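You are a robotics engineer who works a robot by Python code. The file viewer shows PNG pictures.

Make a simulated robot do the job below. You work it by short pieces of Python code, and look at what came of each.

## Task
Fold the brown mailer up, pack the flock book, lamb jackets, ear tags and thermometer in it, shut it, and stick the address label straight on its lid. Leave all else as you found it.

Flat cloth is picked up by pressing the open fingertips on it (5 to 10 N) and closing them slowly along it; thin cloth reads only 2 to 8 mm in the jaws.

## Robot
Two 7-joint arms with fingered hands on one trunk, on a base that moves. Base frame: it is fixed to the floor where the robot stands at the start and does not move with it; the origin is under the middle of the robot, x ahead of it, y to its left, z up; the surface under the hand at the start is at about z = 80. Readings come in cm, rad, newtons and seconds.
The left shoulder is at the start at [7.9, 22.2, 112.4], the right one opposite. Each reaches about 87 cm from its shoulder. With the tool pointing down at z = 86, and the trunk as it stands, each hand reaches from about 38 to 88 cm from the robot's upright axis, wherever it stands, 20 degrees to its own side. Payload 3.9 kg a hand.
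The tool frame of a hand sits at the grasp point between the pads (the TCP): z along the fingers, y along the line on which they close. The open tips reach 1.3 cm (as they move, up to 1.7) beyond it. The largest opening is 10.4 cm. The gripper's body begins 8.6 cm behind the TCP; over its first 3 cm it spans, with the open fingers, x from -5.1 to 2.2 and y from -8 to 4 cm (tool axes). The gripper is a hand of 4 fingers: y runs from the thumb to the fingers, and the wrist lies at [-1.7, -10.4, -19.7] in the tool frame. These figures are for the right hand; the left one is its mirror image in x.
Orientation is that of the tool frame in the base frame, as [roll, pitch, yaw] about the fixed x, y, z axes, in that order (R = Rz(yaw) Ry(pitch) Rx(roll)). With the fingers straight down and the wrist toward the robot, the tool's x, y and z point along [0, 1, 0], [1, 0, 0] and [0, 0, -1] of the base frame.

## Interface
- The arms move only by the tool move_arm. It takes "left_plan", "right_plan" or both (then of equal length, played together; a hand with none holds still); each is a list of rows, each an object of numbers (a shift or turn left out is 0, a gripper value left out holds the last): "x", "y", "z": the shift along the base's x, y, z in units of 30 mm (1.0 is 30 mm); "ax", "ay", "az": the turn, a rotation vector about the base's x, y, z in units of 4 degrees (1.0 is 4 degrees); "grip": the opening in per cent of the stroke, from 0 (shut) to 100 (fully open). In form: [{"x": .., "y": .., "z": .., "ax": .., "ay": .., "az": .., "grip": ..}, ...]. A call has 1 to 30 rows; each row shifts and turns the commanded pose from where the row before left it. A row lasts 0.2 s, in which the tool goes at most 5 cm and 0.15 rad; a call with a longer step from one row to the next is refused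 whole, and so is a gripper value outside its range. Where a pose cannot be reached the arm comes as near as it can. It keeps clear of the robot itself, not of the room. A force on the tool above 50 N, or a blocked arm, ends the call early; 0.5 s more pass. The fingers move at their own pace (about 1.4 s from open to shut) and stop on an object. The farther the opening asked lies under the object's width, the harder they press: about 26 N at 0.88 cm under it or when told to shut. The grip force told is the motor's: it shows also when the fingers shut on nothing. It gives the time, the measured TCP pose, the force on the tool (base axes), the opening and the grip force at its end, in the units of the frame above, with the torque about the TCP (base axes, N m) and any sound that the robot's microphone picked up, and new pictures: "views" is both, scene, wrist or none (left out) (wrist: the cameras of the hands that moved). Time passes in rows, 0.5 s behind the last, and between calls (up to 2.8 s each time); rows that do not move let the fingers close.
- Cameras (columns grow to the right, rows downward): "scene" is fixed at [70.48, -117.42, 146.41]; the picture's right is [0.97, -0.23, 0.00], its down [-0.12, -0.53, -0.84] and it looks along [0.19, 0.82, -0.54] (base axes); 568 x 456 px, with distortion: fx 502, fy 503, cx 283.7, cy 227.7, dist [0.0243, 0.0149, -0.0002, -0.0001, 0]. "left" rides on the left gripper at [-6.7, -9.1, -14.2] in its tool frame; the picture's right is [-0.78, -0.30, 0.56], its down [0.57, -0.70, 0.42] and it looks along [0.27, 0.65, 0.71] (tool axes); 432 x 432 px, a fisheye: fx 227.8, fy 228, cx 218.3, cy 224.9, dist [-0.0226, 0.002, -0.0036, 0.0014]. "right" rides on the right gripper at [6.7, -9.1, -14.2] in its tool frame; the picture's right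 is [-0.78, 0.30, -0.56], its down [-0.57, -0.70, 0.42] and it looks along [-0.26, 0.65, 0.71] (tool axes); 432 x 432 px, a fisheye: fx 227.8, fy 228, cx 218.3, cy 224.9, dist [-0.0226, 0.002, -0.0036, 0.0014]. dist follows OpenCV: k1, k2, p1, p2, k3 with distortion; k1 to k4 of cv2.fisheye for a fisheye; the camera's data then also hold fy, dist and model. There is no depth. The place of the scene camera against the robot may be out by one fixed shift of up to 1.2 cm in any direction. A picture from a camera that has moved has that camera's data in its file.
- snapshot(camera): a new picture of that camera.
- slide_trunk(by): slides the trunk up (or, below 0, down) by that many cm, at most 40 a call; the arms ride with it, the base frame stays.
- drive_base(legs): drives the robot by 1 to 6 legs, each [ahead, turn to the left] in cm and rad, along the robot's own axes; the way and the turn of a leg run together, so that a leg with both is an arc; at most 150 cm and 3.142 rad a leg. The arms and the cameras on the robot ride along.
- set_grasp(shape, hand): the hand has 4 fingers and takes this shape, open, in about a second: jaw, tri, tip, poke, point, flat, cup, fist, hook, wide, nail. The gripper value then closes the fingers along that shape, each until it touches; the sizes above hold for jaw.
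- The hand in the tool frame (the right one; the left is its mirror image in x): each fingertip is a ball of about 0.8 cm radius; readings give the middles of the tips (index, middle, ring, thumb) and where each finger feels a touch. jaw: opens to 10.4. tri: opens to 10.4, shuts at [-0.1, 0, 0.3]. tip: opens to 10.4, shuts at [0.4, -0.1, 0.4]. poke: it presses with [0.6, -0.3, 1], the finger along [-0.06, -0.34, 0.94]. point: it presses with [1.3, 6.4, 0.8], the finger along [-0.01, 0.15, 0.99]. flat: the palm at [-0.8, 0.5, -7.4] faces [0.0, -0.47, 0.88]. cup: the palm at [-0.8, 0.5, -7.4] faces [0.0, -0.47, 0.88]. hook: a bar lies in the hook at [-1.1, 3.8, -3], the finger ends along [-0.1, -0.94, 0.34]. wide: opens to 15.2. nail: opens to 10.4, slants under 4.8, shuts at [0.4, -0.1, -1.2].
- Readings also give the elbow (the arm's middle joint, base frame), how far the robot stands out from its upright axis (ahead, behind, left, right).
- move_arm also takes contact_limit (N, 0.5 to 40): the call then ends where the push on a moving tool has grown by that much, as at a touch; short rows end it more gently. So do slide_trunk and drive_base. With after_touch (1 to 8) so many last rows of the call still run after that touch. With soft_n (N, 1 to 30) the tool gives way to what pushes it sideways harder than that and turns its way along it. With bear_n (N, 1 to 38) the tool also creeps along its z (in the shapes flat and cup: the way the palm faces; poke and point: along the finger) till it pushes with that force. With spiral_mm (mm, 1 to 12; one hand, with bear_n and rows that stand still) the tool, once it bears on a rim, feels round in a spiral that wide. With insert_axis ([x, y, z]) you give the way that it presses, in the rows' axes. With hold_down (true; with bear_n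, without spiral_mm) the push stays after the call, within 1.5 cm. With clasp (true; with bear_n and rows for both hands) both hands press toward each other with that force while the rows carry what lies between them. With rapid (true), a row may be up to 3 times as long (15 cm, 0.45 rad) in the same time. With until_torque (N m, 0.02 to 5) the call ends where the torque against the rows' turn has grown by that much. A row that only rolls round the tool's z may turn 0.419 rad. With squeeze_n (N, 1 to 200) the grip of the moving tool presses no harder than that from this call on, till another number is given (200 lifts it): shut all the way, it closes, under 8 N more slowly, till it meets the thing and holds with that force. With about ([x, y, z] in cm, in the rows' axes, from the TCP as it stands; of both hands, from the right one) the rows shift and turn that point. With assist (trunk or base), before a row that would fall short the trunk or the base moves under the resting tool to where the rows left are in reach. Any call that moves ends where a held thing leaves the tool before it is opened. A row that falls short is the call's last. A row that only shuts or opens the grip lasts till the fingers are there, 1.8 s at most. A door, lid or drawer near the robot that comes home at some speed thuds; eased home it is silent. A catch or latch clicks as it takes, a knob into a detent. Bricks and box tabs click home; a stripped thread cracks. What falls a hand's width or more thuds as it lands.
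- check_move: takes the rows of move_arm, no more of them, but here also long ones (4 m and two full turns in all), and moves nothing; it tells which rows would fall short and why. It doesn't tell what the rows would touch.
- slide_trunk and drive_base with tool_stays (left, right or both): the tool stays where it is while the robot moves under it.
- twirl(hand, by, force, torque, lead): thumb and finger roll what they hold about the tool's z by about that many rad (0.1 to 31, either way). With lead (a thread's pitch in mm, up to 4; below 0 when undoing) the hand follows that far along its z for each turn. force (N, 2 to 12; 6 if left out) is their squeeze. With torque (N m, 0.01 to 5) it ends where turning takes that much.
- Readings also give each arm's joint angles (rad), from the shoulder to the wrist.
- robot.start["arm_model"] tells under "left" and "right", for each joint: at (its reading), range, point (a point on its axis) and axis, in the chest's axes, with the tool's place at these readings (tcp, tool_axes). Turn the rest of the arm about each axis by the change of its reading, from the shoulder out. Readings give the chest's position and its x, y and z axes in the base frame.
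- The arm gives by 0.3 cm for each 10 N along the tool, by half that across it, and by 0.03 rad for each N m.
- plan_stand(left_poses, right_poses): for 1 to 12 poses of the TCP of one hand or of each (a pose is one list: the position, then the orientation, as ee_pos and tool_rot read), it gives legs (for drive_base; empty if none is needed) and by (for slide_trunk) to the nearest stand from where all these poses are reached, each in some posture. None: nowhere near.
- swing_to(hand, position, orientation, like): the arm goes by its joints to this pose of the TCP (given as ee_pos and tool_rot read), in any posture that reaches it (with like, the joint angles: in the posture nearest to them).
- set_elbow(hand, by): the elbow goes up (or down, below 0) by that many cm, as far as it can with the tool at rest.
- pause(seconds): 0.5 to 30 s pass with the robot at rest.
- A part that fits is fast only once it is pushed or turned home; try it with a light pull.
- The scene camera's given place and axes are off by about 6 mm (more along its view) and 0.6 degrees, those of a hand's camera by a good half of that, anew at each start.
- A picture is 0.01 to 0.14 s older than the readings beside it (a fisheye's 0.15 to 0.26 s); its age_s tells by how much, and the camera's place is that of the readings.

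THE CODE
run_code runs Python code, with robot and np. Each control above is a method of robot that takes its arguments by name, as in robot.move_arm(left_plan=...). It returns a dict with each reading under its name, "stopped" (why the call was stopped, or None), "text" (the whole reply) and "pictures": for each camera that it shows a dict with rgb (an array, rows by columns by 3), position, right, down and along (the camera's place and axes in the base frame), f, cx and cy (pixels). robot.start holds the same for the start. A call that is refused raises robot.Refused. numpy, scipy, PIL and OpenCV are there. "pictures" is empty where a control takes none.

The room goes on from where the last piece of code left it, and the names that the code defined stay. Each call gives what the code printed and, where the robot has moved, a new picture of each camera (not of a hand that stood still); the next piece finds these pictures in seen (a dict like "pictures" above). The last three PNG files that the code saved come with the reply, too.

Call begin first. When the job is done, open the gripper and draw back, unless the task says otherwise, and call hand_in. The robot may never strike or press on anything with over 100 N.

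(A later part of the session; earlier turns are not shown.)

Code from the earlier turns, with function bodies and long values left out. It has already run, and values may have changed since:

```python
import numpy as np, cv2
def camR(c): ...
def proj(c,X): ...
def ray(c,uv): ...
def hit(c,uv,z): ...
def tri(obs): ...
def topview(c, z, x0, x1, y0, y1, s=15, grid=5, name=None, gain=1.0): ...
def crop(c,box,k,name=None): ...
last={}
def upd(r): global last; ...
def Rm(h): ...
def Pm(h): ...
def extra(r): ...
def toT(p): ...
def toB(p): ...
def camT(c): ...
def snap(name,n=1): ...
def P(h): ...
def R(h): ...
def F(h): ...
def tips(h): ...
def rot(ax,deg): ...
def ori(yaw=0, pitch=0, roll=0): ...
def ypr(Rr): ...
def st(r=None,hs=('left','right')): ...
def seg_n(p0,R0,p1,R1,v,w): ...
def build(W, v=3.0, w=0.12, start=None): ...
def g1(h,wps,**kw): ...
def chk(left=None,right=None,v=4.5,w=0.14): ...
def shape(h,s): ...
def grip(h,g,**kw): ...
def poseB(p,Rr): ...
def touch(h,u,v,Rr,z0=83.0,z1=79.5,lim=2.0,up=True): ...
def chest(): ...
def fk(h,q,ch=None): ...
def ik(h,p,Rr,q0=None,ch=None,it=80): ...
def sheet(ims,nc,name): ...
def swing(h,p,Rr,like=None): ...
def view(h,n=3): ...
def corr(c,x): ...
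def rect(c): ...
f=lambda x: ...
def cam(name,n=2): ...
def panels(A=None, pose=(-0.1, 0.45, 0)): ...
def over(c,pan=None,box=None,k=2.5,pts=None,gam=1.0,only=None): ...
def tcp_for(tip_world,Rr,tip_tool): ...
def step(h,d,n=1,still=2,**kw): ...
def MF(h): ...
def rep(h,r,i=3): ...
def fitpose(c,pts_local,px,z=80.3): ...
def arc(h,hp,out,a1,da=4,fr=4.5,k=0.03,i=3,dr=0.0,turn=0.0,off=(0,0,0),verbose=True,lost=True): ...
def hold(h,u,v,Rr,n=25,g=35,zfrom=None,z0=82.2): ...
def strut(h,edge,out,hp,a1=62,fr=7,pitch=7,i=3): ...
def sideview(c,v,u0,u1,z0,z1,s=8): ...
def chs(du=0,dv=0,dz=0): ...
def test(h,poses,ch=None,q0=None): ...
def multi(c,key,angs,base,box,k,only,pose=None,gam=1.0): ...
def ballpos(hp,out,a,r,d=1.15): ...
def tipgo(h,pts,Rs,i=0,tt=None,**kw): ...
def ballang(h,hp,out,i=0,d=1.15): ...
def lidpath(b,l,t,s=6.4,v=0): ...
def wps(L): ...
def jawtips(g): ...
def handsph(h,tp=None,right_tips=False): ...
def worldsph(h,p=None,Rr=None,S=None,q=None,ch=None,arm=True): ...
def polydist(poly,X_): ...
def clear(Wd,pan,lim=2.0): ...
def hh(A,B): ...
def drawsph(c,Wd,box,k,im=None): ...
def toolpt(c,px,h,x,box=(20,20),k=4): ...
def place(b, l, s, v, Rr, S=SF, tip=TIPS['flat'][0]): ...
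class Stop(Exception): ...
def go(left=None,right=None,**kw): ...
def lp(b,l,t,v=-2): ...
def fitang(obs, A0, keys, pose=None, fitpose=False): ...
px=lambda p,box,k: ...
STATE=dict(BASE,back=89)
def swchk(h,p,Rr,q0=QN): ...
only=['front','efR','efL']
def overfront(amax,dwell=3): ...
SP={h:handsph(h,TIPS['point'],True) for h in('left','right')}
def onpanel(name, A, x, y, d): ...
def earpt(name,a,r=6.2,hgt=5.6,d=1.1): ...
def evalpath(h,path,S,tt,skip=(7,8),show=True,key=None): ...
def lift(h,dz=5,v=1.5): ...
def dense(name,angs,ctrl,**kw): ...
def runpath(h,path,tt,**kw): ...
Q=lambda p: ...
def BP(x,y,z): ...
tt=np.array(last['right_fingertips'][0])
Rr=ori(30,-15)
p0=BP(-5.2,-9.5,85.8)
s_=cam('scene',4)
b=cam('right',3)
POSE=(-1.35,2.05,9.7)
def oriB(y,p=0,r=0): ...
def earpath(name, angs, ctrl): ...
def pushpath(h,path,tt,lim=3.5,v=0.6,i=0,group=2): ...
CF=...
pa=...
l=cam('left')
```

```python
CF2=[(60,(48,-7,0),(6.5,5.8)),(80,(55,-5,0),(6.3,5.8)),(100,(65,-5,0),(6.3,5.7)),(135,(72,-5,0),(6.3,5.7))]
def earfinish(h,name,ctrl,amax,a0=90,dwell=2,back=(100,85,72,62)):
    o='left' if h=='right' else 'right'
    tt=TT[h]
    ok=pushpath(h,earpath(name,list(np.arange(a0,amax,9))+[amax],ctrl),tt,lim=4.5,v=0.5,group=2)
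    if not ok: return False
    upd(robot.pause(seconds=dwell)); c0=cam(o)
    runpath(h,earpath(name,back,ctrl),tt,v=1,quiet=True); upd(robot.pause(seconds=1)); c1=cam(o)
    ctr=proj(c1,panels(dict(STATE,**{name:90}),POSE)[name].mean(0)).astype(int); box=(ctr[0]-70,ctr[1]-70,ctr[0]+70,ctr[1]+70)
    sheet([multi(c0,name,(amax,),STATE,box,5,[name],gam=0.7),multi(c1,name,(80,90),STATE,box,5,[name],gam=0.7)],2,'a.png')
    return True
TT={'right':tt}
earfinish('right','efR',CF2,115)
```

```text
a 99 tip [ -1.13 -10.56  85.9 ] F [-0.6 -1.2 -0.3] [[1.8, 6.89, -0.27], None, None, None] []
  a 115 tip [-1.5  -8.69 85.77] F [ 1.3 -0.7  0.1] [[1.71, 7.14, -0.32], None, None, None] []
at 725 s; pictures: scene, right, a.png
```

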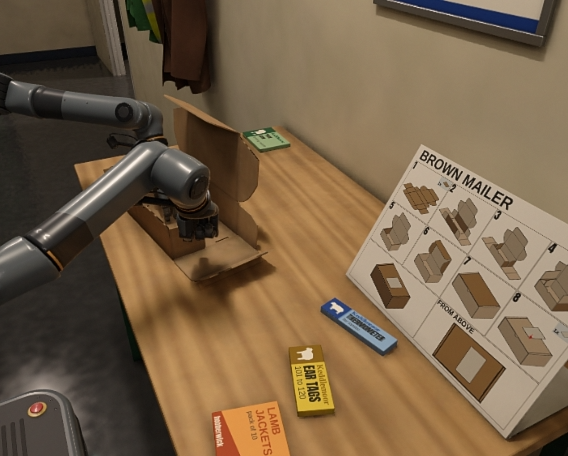

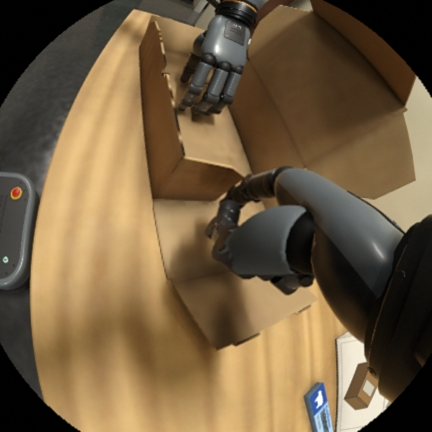

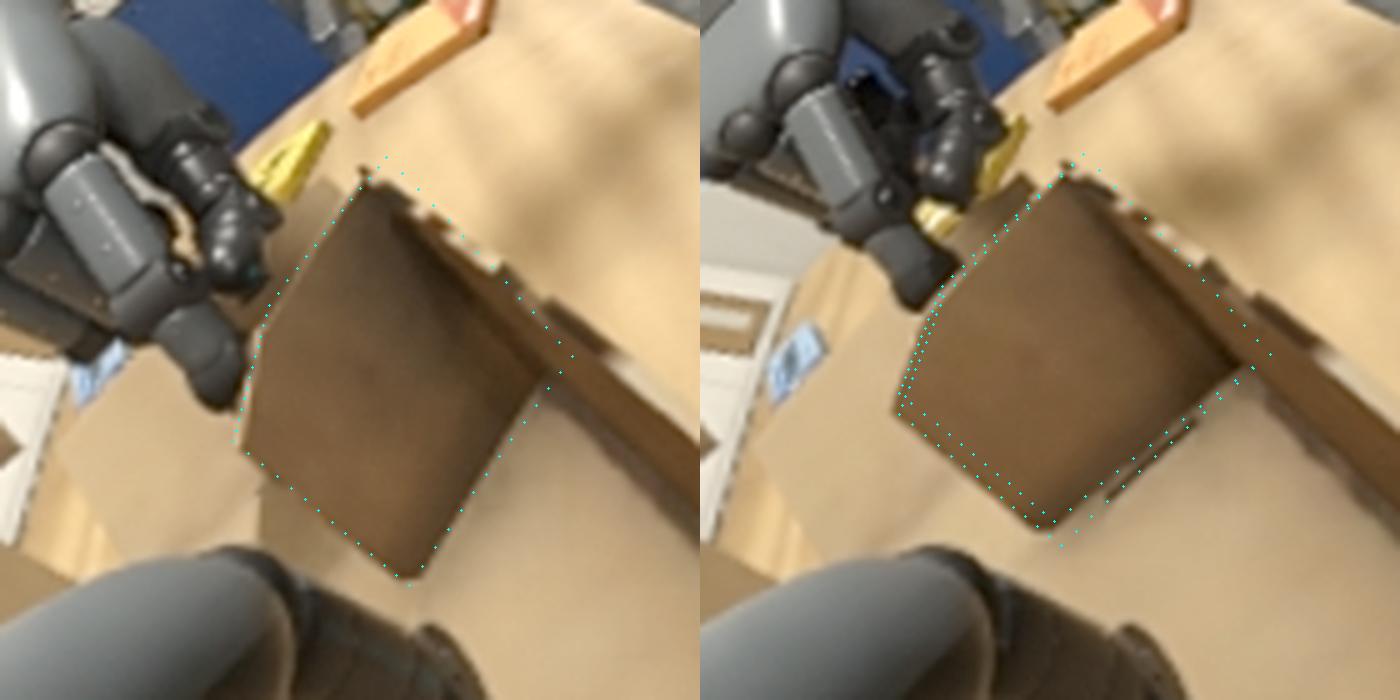

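```python
lift('right',7)
go(right=[(BP(1,-26,95),ori(*oriB(85,10)))],quiet=True)
lift('left',1.2)
r=upd(robot.drive_base(legs=[[14,0]],tool_stays='both')); st(r); print(toT([*last['robot x, y, heading'][:2],0]))
pl=BP(-0.5,6.0,0)
hold('left',pl[0],pl[1],ori(*oriB(-85)),22,g=60)
b=cam('right',3); s_=cam('scene',3)
sheet([multi(b,'efR',(80,90),STATE,(60,60,300,300),3.5,['efR','sR']),multi(s_,'efR',(80,90),STATE,(130,180,290,300),5,['efR','sR'])],2,'a.png')
CB=[(-12,(95,25,0),(6.6,5.6)),(20,(90,25,0),(6.6,5.6)),(45,(85,20,0),(6.5,5.6)),(70,(75,10,0),(6.4,5.6)),(95,(62,0,0),(6.3,5.6)),(130,(52,-5,0),(6.3,5.6))]
evalpath('right',earpath('ebR',[-12,10,30,50,70,90,105,122],CB),SP['right'],tt,key='ebR');
```

```text
t 733.2 stopped: None | 
  left [-3.05  8.01 82.31] ypr [-84.6   0.1  -0.1] F [-0.1  0.8 -0.1] open 6.41 gf 0.1 jaw
  right [  4.31 -23.23  95.02] ypr [94.6  9.7  0.3] F [-0.1 -0.1 -0.6] open 9.61 gf 0.1 point
[-45.68   0.21   0.  ]
  left [-2.85  7.72 81.61] ypr [-75.6   0.4   0.2] F [-0.5  1.8 22.2] open 6.17 gf 0.2 jaw
-12 [ 12.8 -14.4  85.5] (104.7, 25.0, 0.0) ik 2.4 1 [ 0.8  0.5 -0.2  0.6  1.6 -1.7 -1.8] {'ebR': (0.3, 6), 'BOARD': (5.3, 56)} hh 18.9
10 [ 10.4 -15.2  85.8] (101.3, 25.0, 0.0) ik 0.0 0 [ 0.8  0.5 -0.4  0.6  1.8 -1.7 -1.9] {'ebR': (0.5, 6)} hh 18.4
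30 [  8.1 -15.1  86. ] (97.7, 23.0, 0.0) ik 0.0 0 [ 0.6  0.7 -0.4  1.1  1.9 -1.5 -1.6] {'ebR': (0.7, 6)} hh 17.4
50 [  6.  -14.2  86.2] (92.7, 18.0, 0.0) ik 0.0 0 [ 0.4  0.8 -0.4  1.4  1.8 -1.4 -1.4] {'ebR': (0.7, 6)} hh 16.0
70 [  4.4 -12.6  86.3] (84.7, 10.0, 0.0) ik 0.0 0 [ 0.3  0.9 -0.4  1.7  1.7 -1.2 -1.1] {'ebR': (0.6, 6)} hh 14.1
90 [  3.4 -10.6  86.4] (74.3, 2.0, 0.0) ik 0.0 0 [ 0.3  1.  -0.6  2.   1.4 -1.  -0.7] {'ebR': (0.4, 6)} hh 11.9
105 [ 3.1 -9.  86.4] (68.8, -1.4, 0.0) ik 0.0 0 [ 0.3  1.1 -0.7  2.1  1.3 -1.  -0.4] {'ebR': (0.3, 6)} hh 10.3
122 [ 3.3 -7.1 86.4] (64.0, -3.9, 0.0) ik 0.0 0 [ 0.4  1.1 -0.8  2.1  1.1 -1.  -0.2] {'ebR': (0.3, 6)} hh 8.5
at 736 s; pictures: scene, right, left, a.png
```

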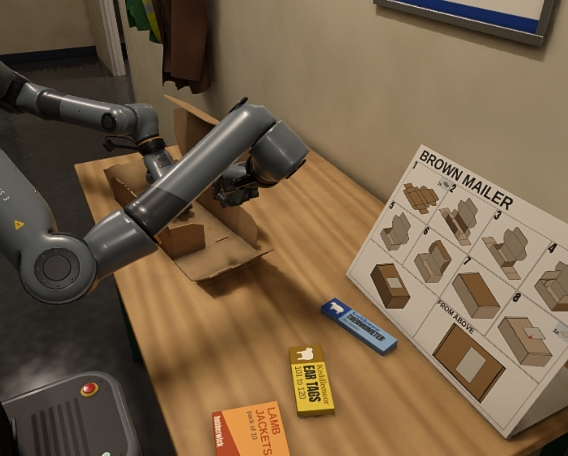

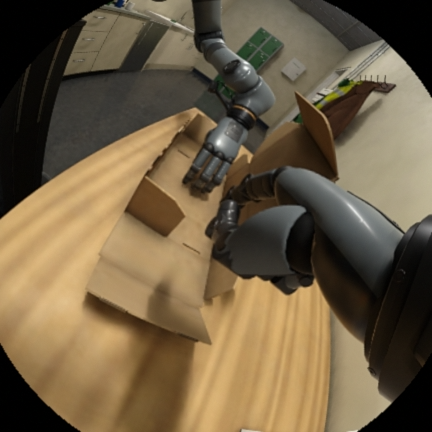

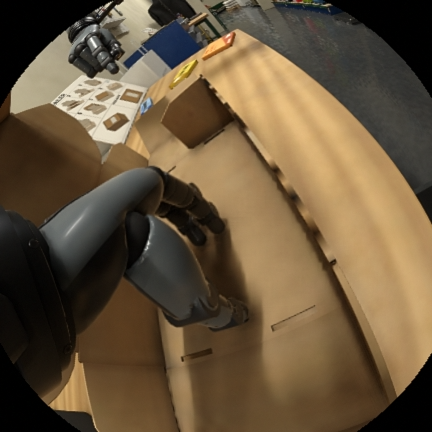

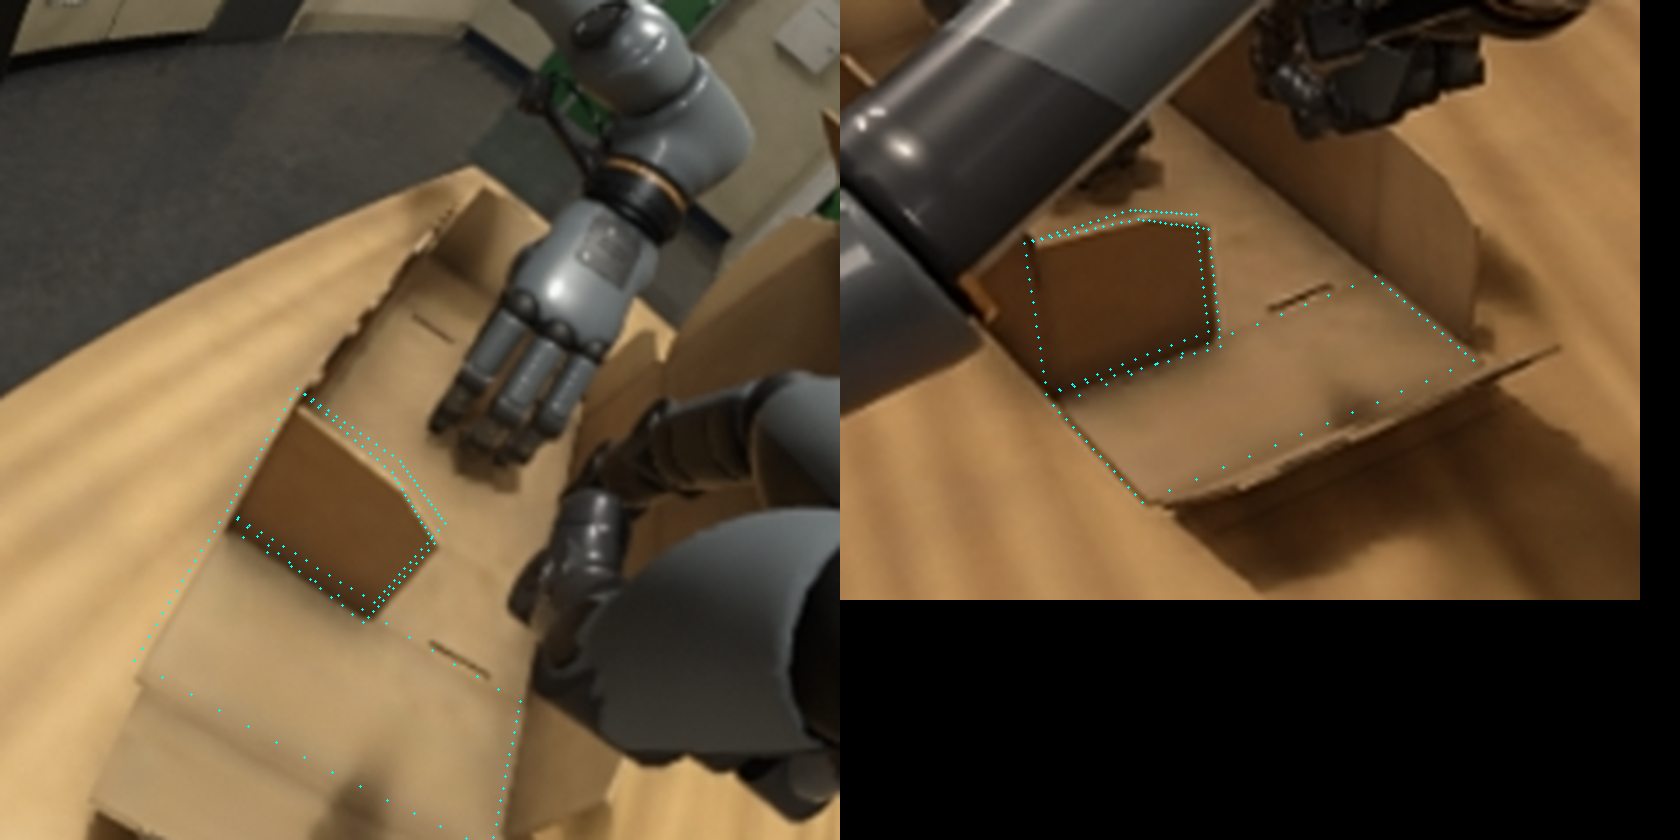

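```python
STATE['efR']=83; POSE=(-1.25,2.0,10.0)
CB=[(-12,(82,25,0),(6.6,5.4)),(20,(82,25,0),(6.6,5.4)),(45,(80,20,0),(6.5,5.6)),(70,(72,10,0),(6.4,5.6)),(95,(62,0,0),(6.3,5.6)),(130,(52,-5,0),(6.3,5.6))]
pa=earpath('ebR',[-12,10,20,30,40,50,60,70,80],CB); o0=pa[0][2]
appr=[({},BP(2.5,-23.5,94),o0),({},BP(11.5,-23.5,92),o0),({},BP(11.5,-22,87),o0),({},pa[0][1],o0)]
evalpath('right',appr,SP['right'],tt,skip=())
evalpath('right',pa[1::2],SP['right'],tt,key='ebR');
```

```text
{} [  5.3 -20.7  94. ] (92.0, 25.0, 0.0) ik 0.0 0 [ 0.4  0.9 -0.2  1.4  2.  -1.5 -1.4] {} hh 23.5
{} [ 14.2 -19.1  92. ] (92.0, 25.0, 0.0) ik 0.0 0 [ 0.8  0.7 -0.3  0.8  1.9 -1.6 -1.6] {} hh 24.3
{} [ 13.9 -17.7  87. ] (92.0, 25.0, 0.0) ik 0.0 0 [ 0.9  0.5 -0.2  0.5  1.7 -1.6 -1.8] {} hh 22.3
{} [ 12.9 -14.4  85.3] (92.0, 25.0, 0.0) ik 0.0 0 [ 0.7  0.5 -0.3  0.7  1.8 -1.6 -1.7] {'ebR': (1.2, 6)} hh 19.0
10 [ 10.6 -15.2  85.6] (92.0, 25.0, 0.0) ik 0.0 0 [ 0.6  0.6 -0.3  1.   1.8 -1.5 -1.6] {'ebR': (0.2, 6)} hh 18.5
30 [  8.3 -15.1  85.9] (91.2, 23.0, 0.0) ik 0.0 0 [ 0.5  0.7 -0.3  1.2  1.8 -1.4 -1.5] {'ebR': (0.5, 6)} hh 17.5
50 [  6.2 -14.2  86.2] (88.4, 18.0, 0.0) ik 0.0 0 [ 0.3  0.8 -0.3  1.5  1.8 -1.3 -1.4] {'ebR': (0.7, 6)} hh 16.0
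70 [  4.6 -12.6  86.3] (82.0, 10.0, 0.0) ik 0.0 0 [ 0.3  0.9 -0.4  1.8  1.6 -1.1 -1.1] {'ebR': (0.6, 6)} hh 14.2
at 736 s; pictures: none, as the robot has not moved
```

```python
tt=np.array(last['right_fingertips'][0]); TT['right']=tt; print(tt)
r=runpath('right',appr,tt,v=1.5,contact_limit=4,quiet=True); print(r['stopped'])
if not r['stopped']:
    ok=pushpath('right',pa[1:],tt,lim=4.5,v=0.5)
    if ok: ok=earfinish('right','ebR',CB,121)
s_=cam('scene',3); b=cam('right',3)
sheet([multi(b,'ebR',(80,90),STATE,(60,60,300,300),3.5,['ebR','sR']),multi(s_,'ebR',(80,90),STATE,(130,180,290,300),5,['ebR','sR'])],2,'b.png')
```

```text
[ 1.34  6.25 -0.05]
None
  a 20 tip [  9.48 -15.06  85.73] F [ 0.3  0.7 -1. ] [[2.14, 6.12, -1.54], None, None, None] []
  a 40 tip [  8.13 -15.14  85.72] F [ 5.2 -2.1  0.2] [[1.78, 6.59, 0.55], None, None, None] []
STOPPED stopped in row 6 (right hand): the force on the tool changed
at 750 s; pictures: scene, right, b.png
```

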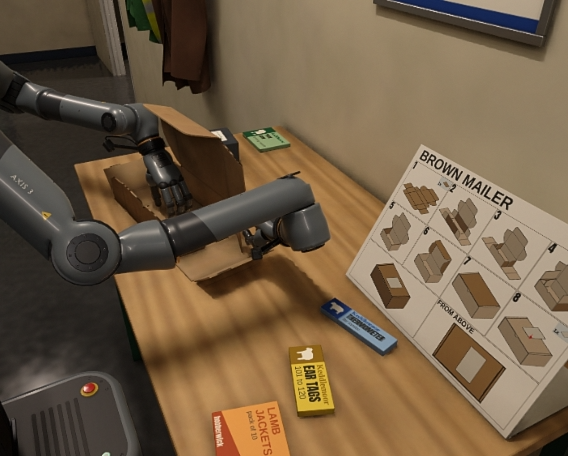

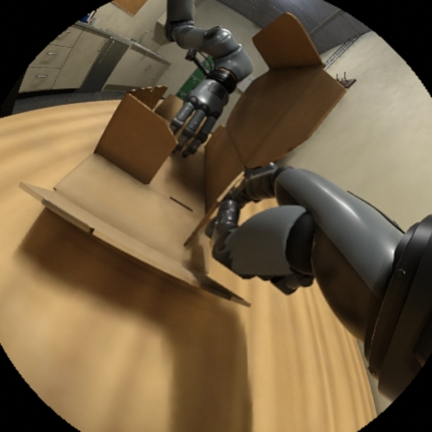

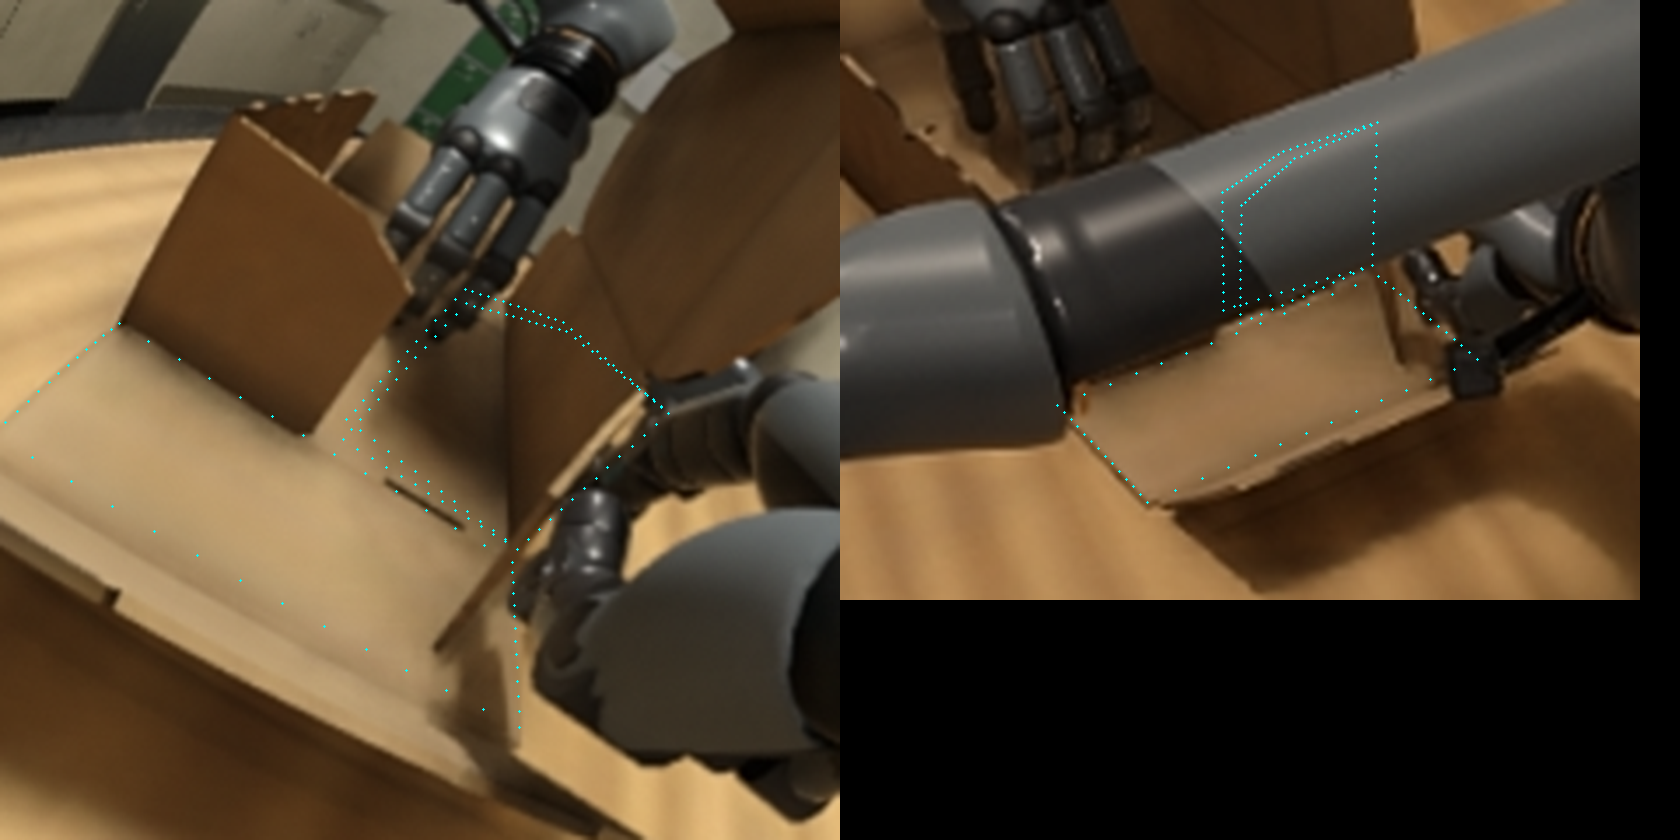

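```python
CB=[(-12,(82,10,0),(7.3,2.8)),(15,(82,10,0),(7.2,2.8)),(30,(81,10,0),(6.4,3.4)),(45,(80,10,0),(5.7,4.3)),(70,(72,5,0),(5.5,5.6)),(95,(62,0,0),(6.0,5.7)),(130,(52,-5,0),(6.3,5.7))]
pa=earpath('ebR',[-8,8,15,22,30,38,45,52,60,70,80],CB)
evalpath('right',pa[::2],SP['right'],tt,key='ebR');
r=runpath('right',[(0,earpt('ebR',-8,6.8,5.4),oriB(82,25)),pa[0]],tt,v=0.8,quiet=True)
upd(robot.pause(seconds=1))
s_=cam('scene',3); b=cam('right',3)
sheet([multi(b,'ebR',(0,10),STATE,(100,0,360,320),2.5,['ebR','sR','lid','back']),multi(s_,'ebR',(0,),STATE,(130,80,290,300),4,['ebR','sR','lid','tuck'])],2,'b.png')
```

```text
-8 [ 12.5 -15.3  82.8] (92.0, 10.0, 0.0) ik 0.0 0 [ 0.7  0.7 -0.5  1.1  1.7 -1.4 -1.5] {'ebR': (-0.5, 5)} hh 19.7
15 [  9.7 -15.9  83.1] (92.0, 10.0, 0.0) ik 0.0 0 [ 0.5  0.8 -0.5  1.3  1.7 -1.3 -1.4] {'ebR': (-0.2, 5), 'rR': (0.9, 15)} hh 18.9
30 [  8.1 -15.   83.8] (91.0, 10.0, 0.0) ik 0.0 0 [ 0.5  0.8 -0.5  1.4  1.7 -1.3 -1.4] {'ebR': (-0.0, 6)} hh 17.4
45 [  7.  -13.9  84.8] (90.0, 10.0, 0.0) ik 0.0 0 [ 0.4  0.8 -0.5  1.5  1.7 -1.3 -1.3] {'ebR': (0.1, 6)} hh 15.9
60 [  5.9 -12.9  85.7] (85.2, 7.0, 0.0) ik 0.0 0 [ 0.4  0.9 -0.5  1.7  1.6 -1.2 -1.1] {'ebR': (0.1, 6)} hh 14.7
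80 [  4.6 -11.5  86.4] (78.0, 3.0, 0.0) ik 0.0 0 [ 0.3  1.  -0.6  1.9  1.5 -1.  -0.8] {'ebR': (0.2, 6)} hh 13.0
at 753 s; pictures: scene, right, b.png
```

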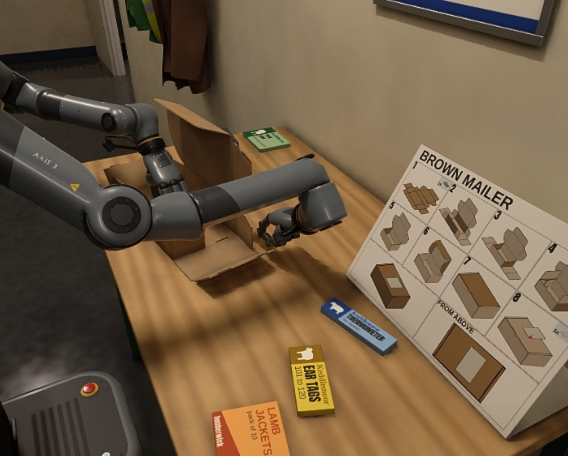

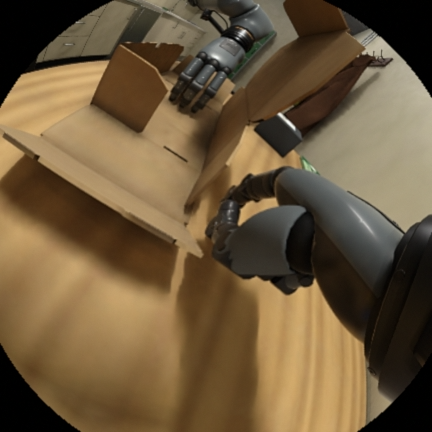

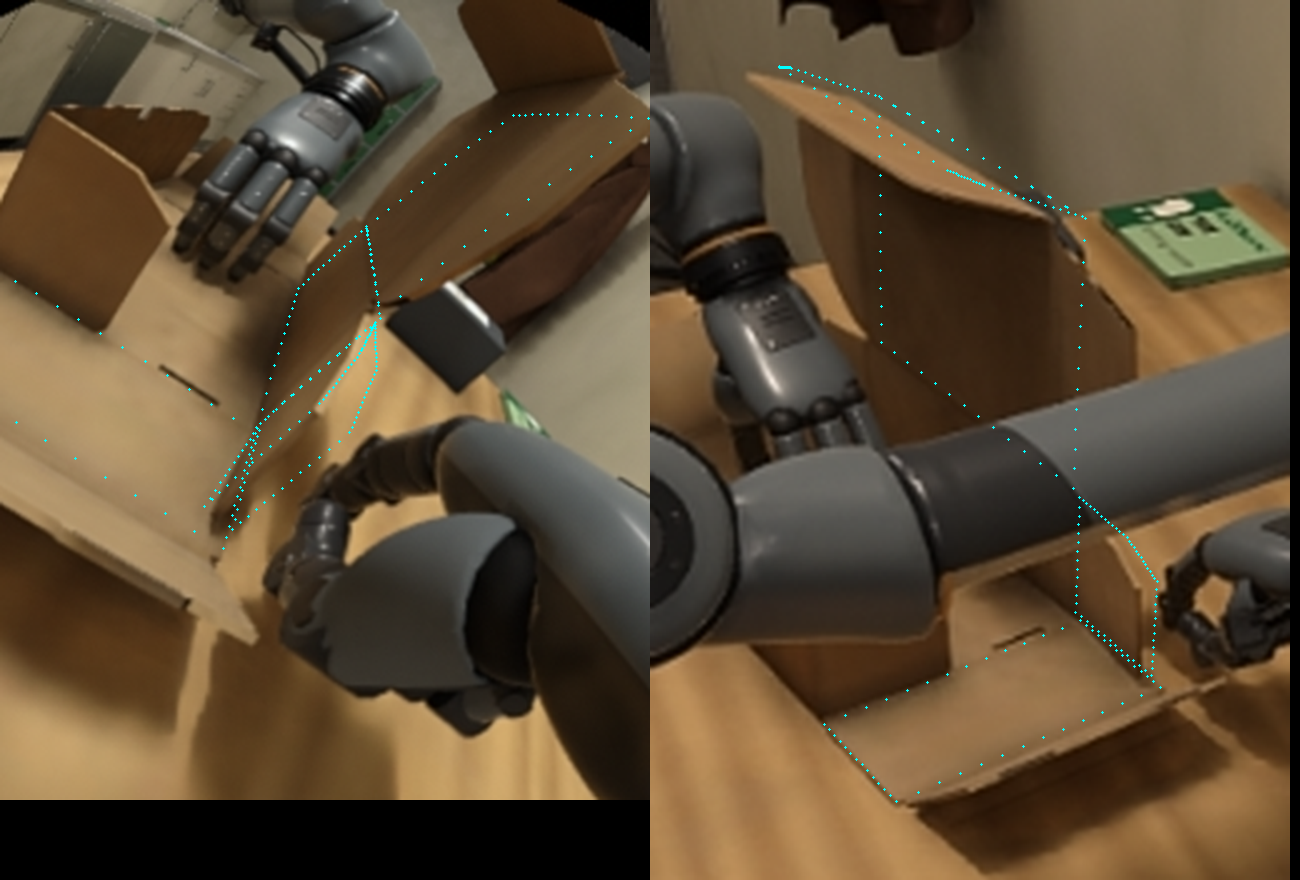

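```python
STATE.update(back=88,lid=-1)
SL=handsph('left')
for yb in(-70,-78):
  for x in (2.0,2.5,3.0):
    Rr=ori(*oriB(yb)); p=BP(x,4,81.6); q,_,_=ik('left',p,Rr); print(yb,x,clear(worldsph('left',p,Rr,SL,q),panels(STATE,POSE),2))
```

```text
-70 2.0 {'floor': (-0.0, 8), 'back': (0.3, 21), 'lid': (0.8, 19), 'table': (0.3, 8)}
-70 2.5 {'floor': (-0.0, 8), 'back': (-0.2, 21), 'lid': (0.3, 19), 'table': (0.3, 8)}
-70 3.0 {'floor': (-0.0, 8), 'back': (-0.7, 21), 'lid': (-0.2, 19), 'table': (0.3, 8)}
-78 2.0 {'floor': (-0.0, 8), 'back': (0.9, 21), 'lid': (1.2, 19), 'table': (0.3, 8)}
-78 2.5 {'floor': (-0.0, 8), 'back': (0.4, 21), 'lid': (0.7, 19), 'tuck': (1.9, 54), 'table': (0.3, 8)}
-78 3.0 {'floor': (-0.0, 8), 'back': (-0.1, 21), 'lid': (0.2, 19), 'tuck': (1.7, 54), 'dL': (1.8, 54), 'table': (0.3, 8)}
at 753 s; pictures: none, as the robot has not moved
```

```python
lift('left',1.0)
Rr=ori(*oriB(-70)); pl=BP(2.55,4,0)
go(left=[((pl[0],pl[1],82.3),Rr)],v=0.5,quiet=True)
hold('left',pl[0],pl[1],Rr,20,g=60); print(last.get('left_touch'))
s0=cam('scene',2)
ok=pushpath('right',pa[1:],tt,lim=4.5,v=0.5)
s_=cam('scene',3); b=cam('right',3)
sheet([multi(s0,'ebR',(0,),STATE,(130,80,290,300),4,['ebR','sR','lid','tuck']),multi(b,'ebR',(80,),STATE,(60,0,360,320),2.5,['ebR','sR','lid','back'])],2,'b.png')
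```

```text
left [ 0.51  6.09 81.49] ypr [-59.9   0.3   0.6] F [-2.2  2.9 21.5] open 6.51 gf 0.0 jaw
[[-1.47, 4.09, 1.28], [0.8, 3.76, 1.35], None, [-0.43, -4.65, 1.19]]
  a 15 tip [  9.68 -15.97  83.04] F [ 0.1 -0.  -0.4] [[2.14, 5.96, -1.82], None, None, None] []
  a 30 tip [  8.08 -14.98  83.74] F [ 1.  -1.1  0. ] [[2.07, 6.29, -1.47], None, None, None] []
  a 45 tip [  7.07 -13.97  84.85] F [ 0.7 -0.9 -0.6] [[1.82, 6.89, -0.19], None, None, None] []
  a 60 tip [  5.94 -12.78  85.71] F [ 0.7 -1.1  0.1] [[1.83, 6.97, 0.05], None, None, None] []
  a 80 tip [  4.73 -11.43  86.39] F [ 0.1 -2.   0.6] [[1.77, 6.86, -0.21], None, None, None] []
at 769 s; pictures: scene, right, left, b.png
```

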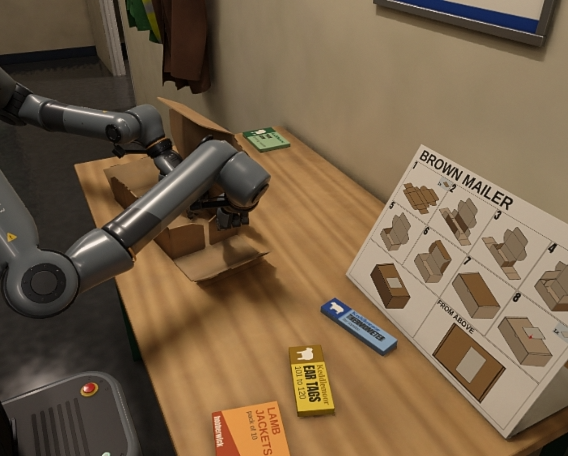

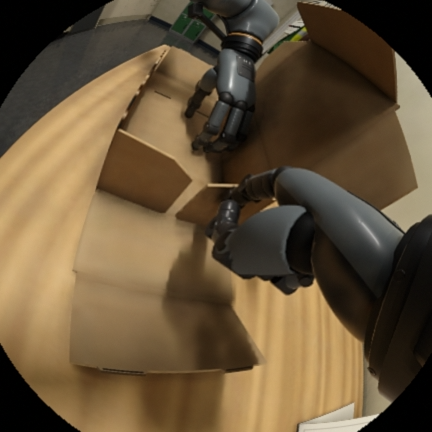

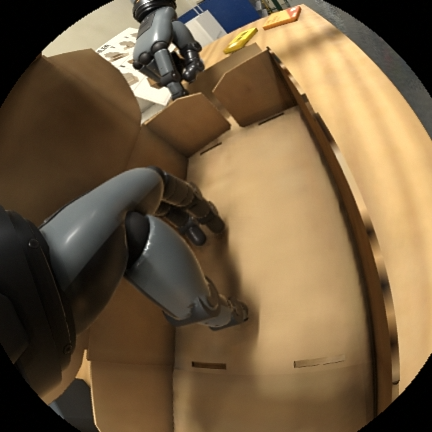

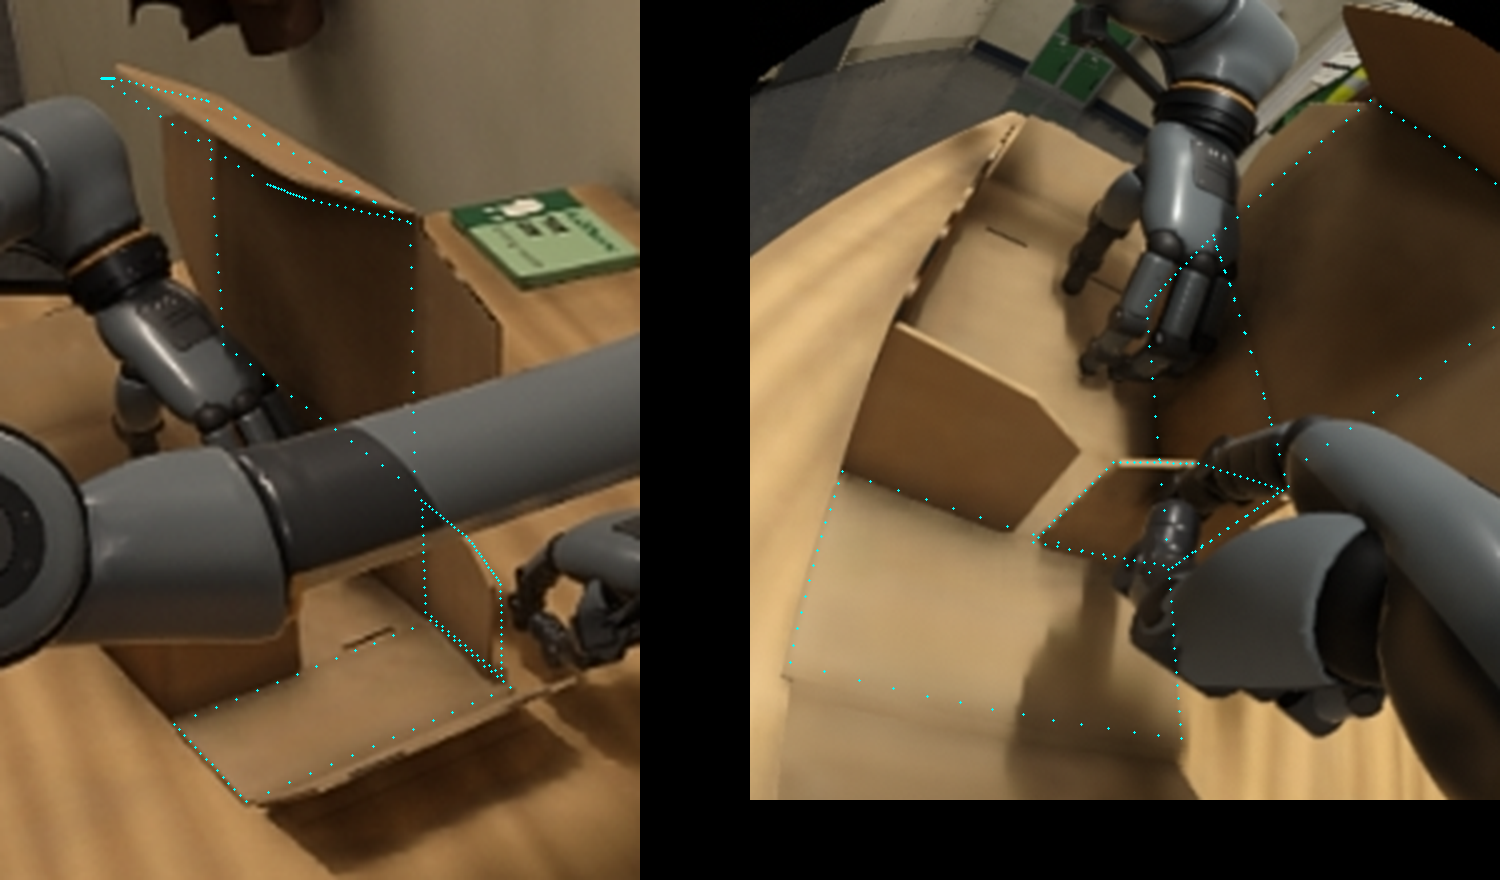

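```python
ok=earfinish('right','ebR',CB,121,back=(100,85,70))
if ok:
    STATE['ebR']=88
    pf=earpath('efR',[68],CF2)
    runpath('right',pf,tt,v=1,quiet=True)
    ok=earfinish('right','efR',CF2,121,a0=82,back=(100,85,70))
lift('right',6)
go(right=[(BP(-1,-24,97),ori(*oriB(80,5)))],quiet=True)
s_=cam('scene',3); b=cam('right',3)
A=dict(STATE,efR=90,ebR=90)
sheet([over(b,panels(A,POSE),(60,100,300,340),3.5,only=['ebR','efR','sR']),over(s_,panels(A,POSE),(130,180,290,300),5,only=['ebR','efR','sR'])],2,'b.png')
```

```text
a 99 tip [ 3.4  -9.85 86.06] F [-0.1 -1.  -0.3] [[1.77, 7.04, -0.26], None, None, None] []
  a 117 tip [ 3.14 -7.72 85.93] F [ 0.6 -1.9  1.2] [[1.29, 7.03, 0.08], None, None, None] []
  a 121 tip [ 3.14 -7.36 85.98] F [-0.7 -0.4 -0.6] [[0.87, 7.0, -0.24], None, None, None] []
  a 91 tip [ -0.85 -11.5   85.57] F [-0.9  0.3 -0.5] None []
  a 109 tip [-1.26 -9.39 85.89] F [-0.4  0.4  0.4] [[1.83, 6.97, -0.26], None, None, None] []
  a 121 tip [-1.74 -8.57 85.72] F [ 0.  -0.4 -0.8] [[2.0, 6.35, -1.46], None, None, None] []
at 792 s; pictures: scene, right, a.png, b.png
```

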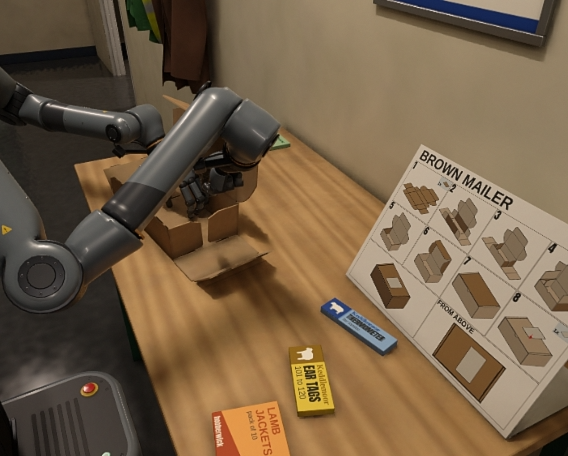

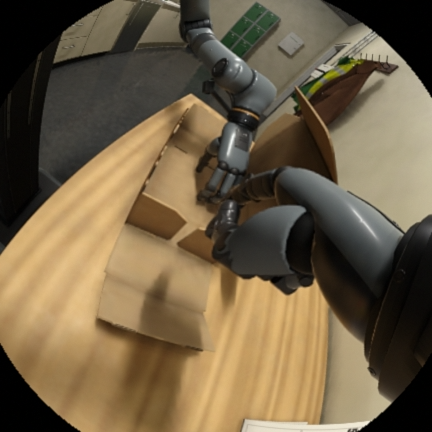

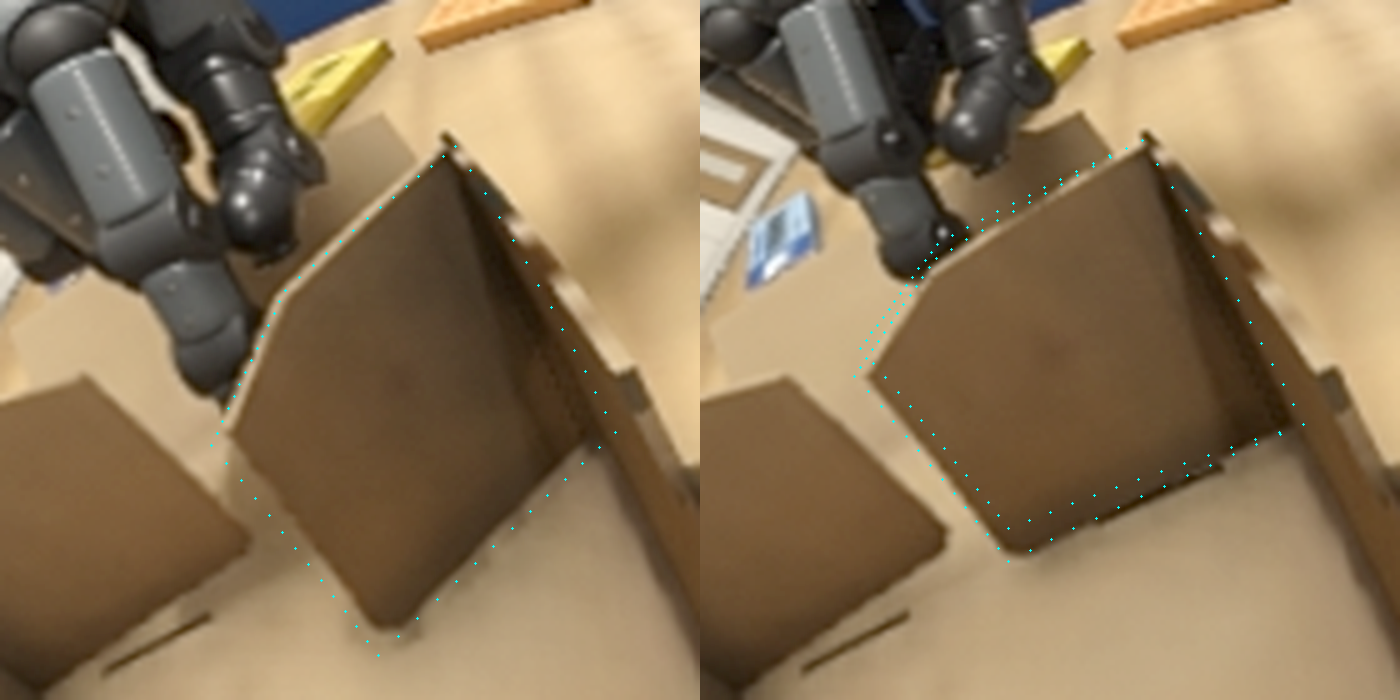

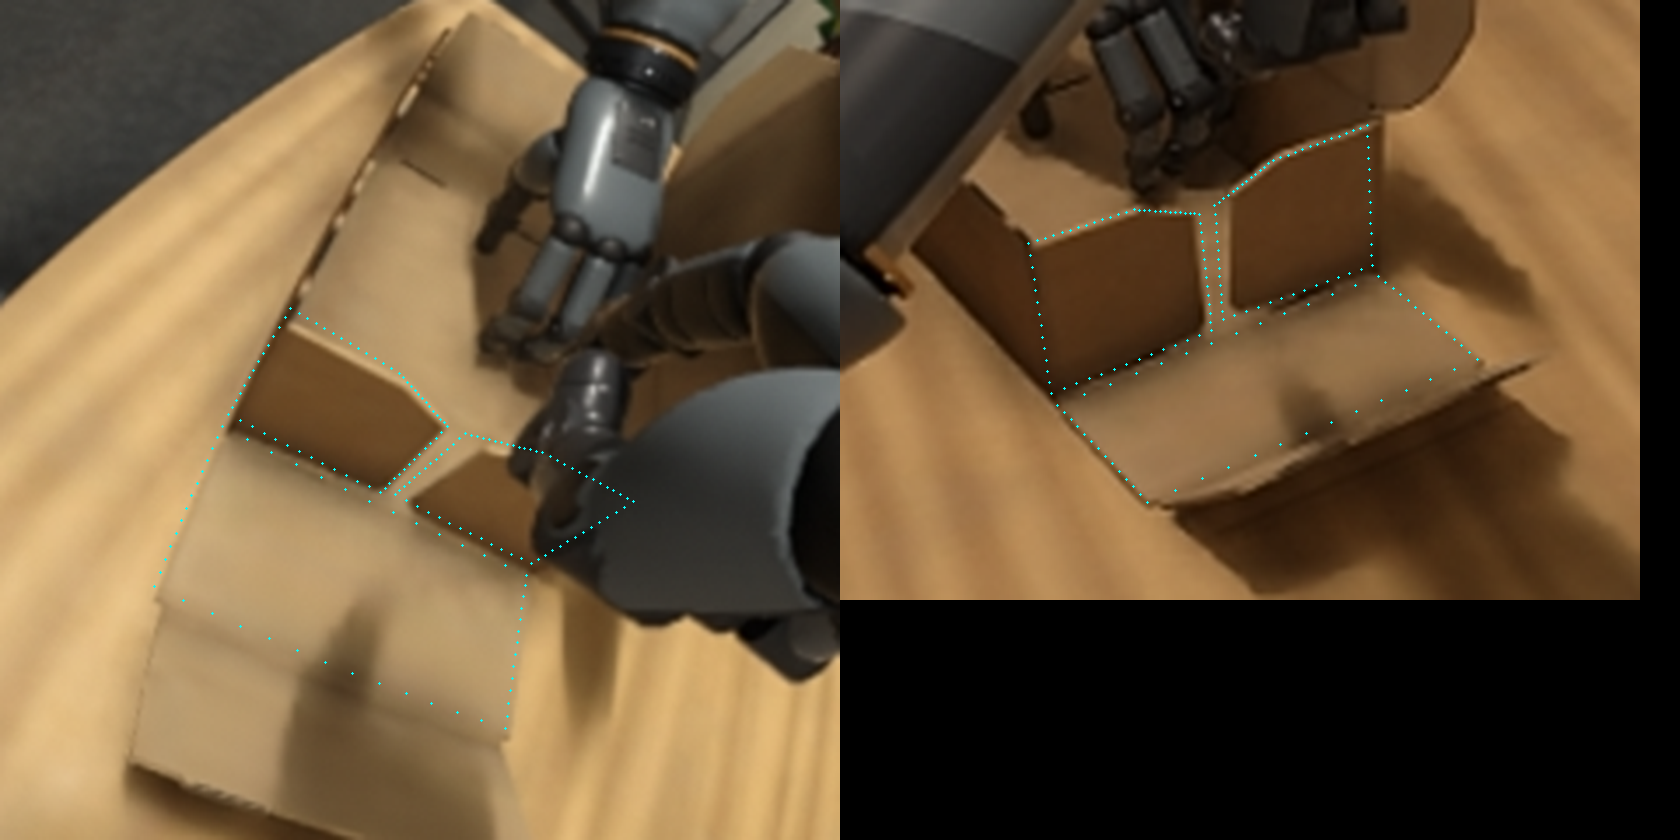

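```python
STATE.update(efR=89,ebR=88,back=87,lid=-1,front=90.5)
def ob(y,p=0,r=0): return ori(*oriB(y,p,r))
def pathclear(h,wps,S=None,ignore=(),lim=0.6,A=None):
    rows,poses=build({h:wps},2.0,0.1); pan={k:v for k,v in panels(A or STATE,POSE).items() if k not in ignore}
    o='left' if h=='right' else 'right'; WO=worldsph(o); S=handsph(h) if S is None else S; worst={}; q=None; mh=99; me=0
    for j,(p,Rr) in enumerate(poses[h]):
        q,e1,e2=ik(h,p,Rr,q0=q,it=25); me=max(me,e1); Wd=worldsph(h,p,Rr,S,q); mh=min(mh,hh(Wd,WO))
        for k,(d,i) in clear(Wd,pan,1.5).items():
            if k not in ignore and(k not in worst or d<worst[k][0]): worst[k]=(d,i,j)
    ok=all(d>=lim for d,_,_ in worst.values()) and mh>1.5 and me<1
    return ok,worst,mh,round(me,1)
def safe(h,wps,S=None,ignore=(),lim=0.6,**kw):
    ok,worst,mh,me=pathclear(h,wps,S,ignore,lim)
    if not ok: raise Stop('clearance %s hh %s ik %s'%(worst,mh,me))
    kw.setdefault('quiet',True)
    r=g1(h,wps,**kw)
    if r['stopped']: raise Stop(r['stopped'])
    return r
lift('left',1.2)
safe('left',[(BP(0,6,83),ob(-72))],lim=-0.6,ignore=('floor','table'),v=1)
safe('left',[(BP(-1,12,86),ob(-80)),(BP(-2,20,90),ob(-80)),(BP(-4,27,95),ob(-70))])
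shape('right','jaw'); grip('right',60)
safe('right',[(BP(-3,-16,92),ob(72)),(BP(-2.5,-4.5,91),ob(72)),(BP(-1,-4.5,86),ob(72)),(BP(0,-4.5,83),ob(72))])
pl=BP(0.5,-4.5,0); hold('right',pl[0],pl[1],ob(72),22,g=60)
shape('left','point')
```

```text
right [-0.16 -2.3  81.46] ypr [81.9  0.3 -0.4] F [-2.4 -5.5 23.2] open 6.06 gf 0.0 jaw
at 807 s; pictures: scene, right, left
```

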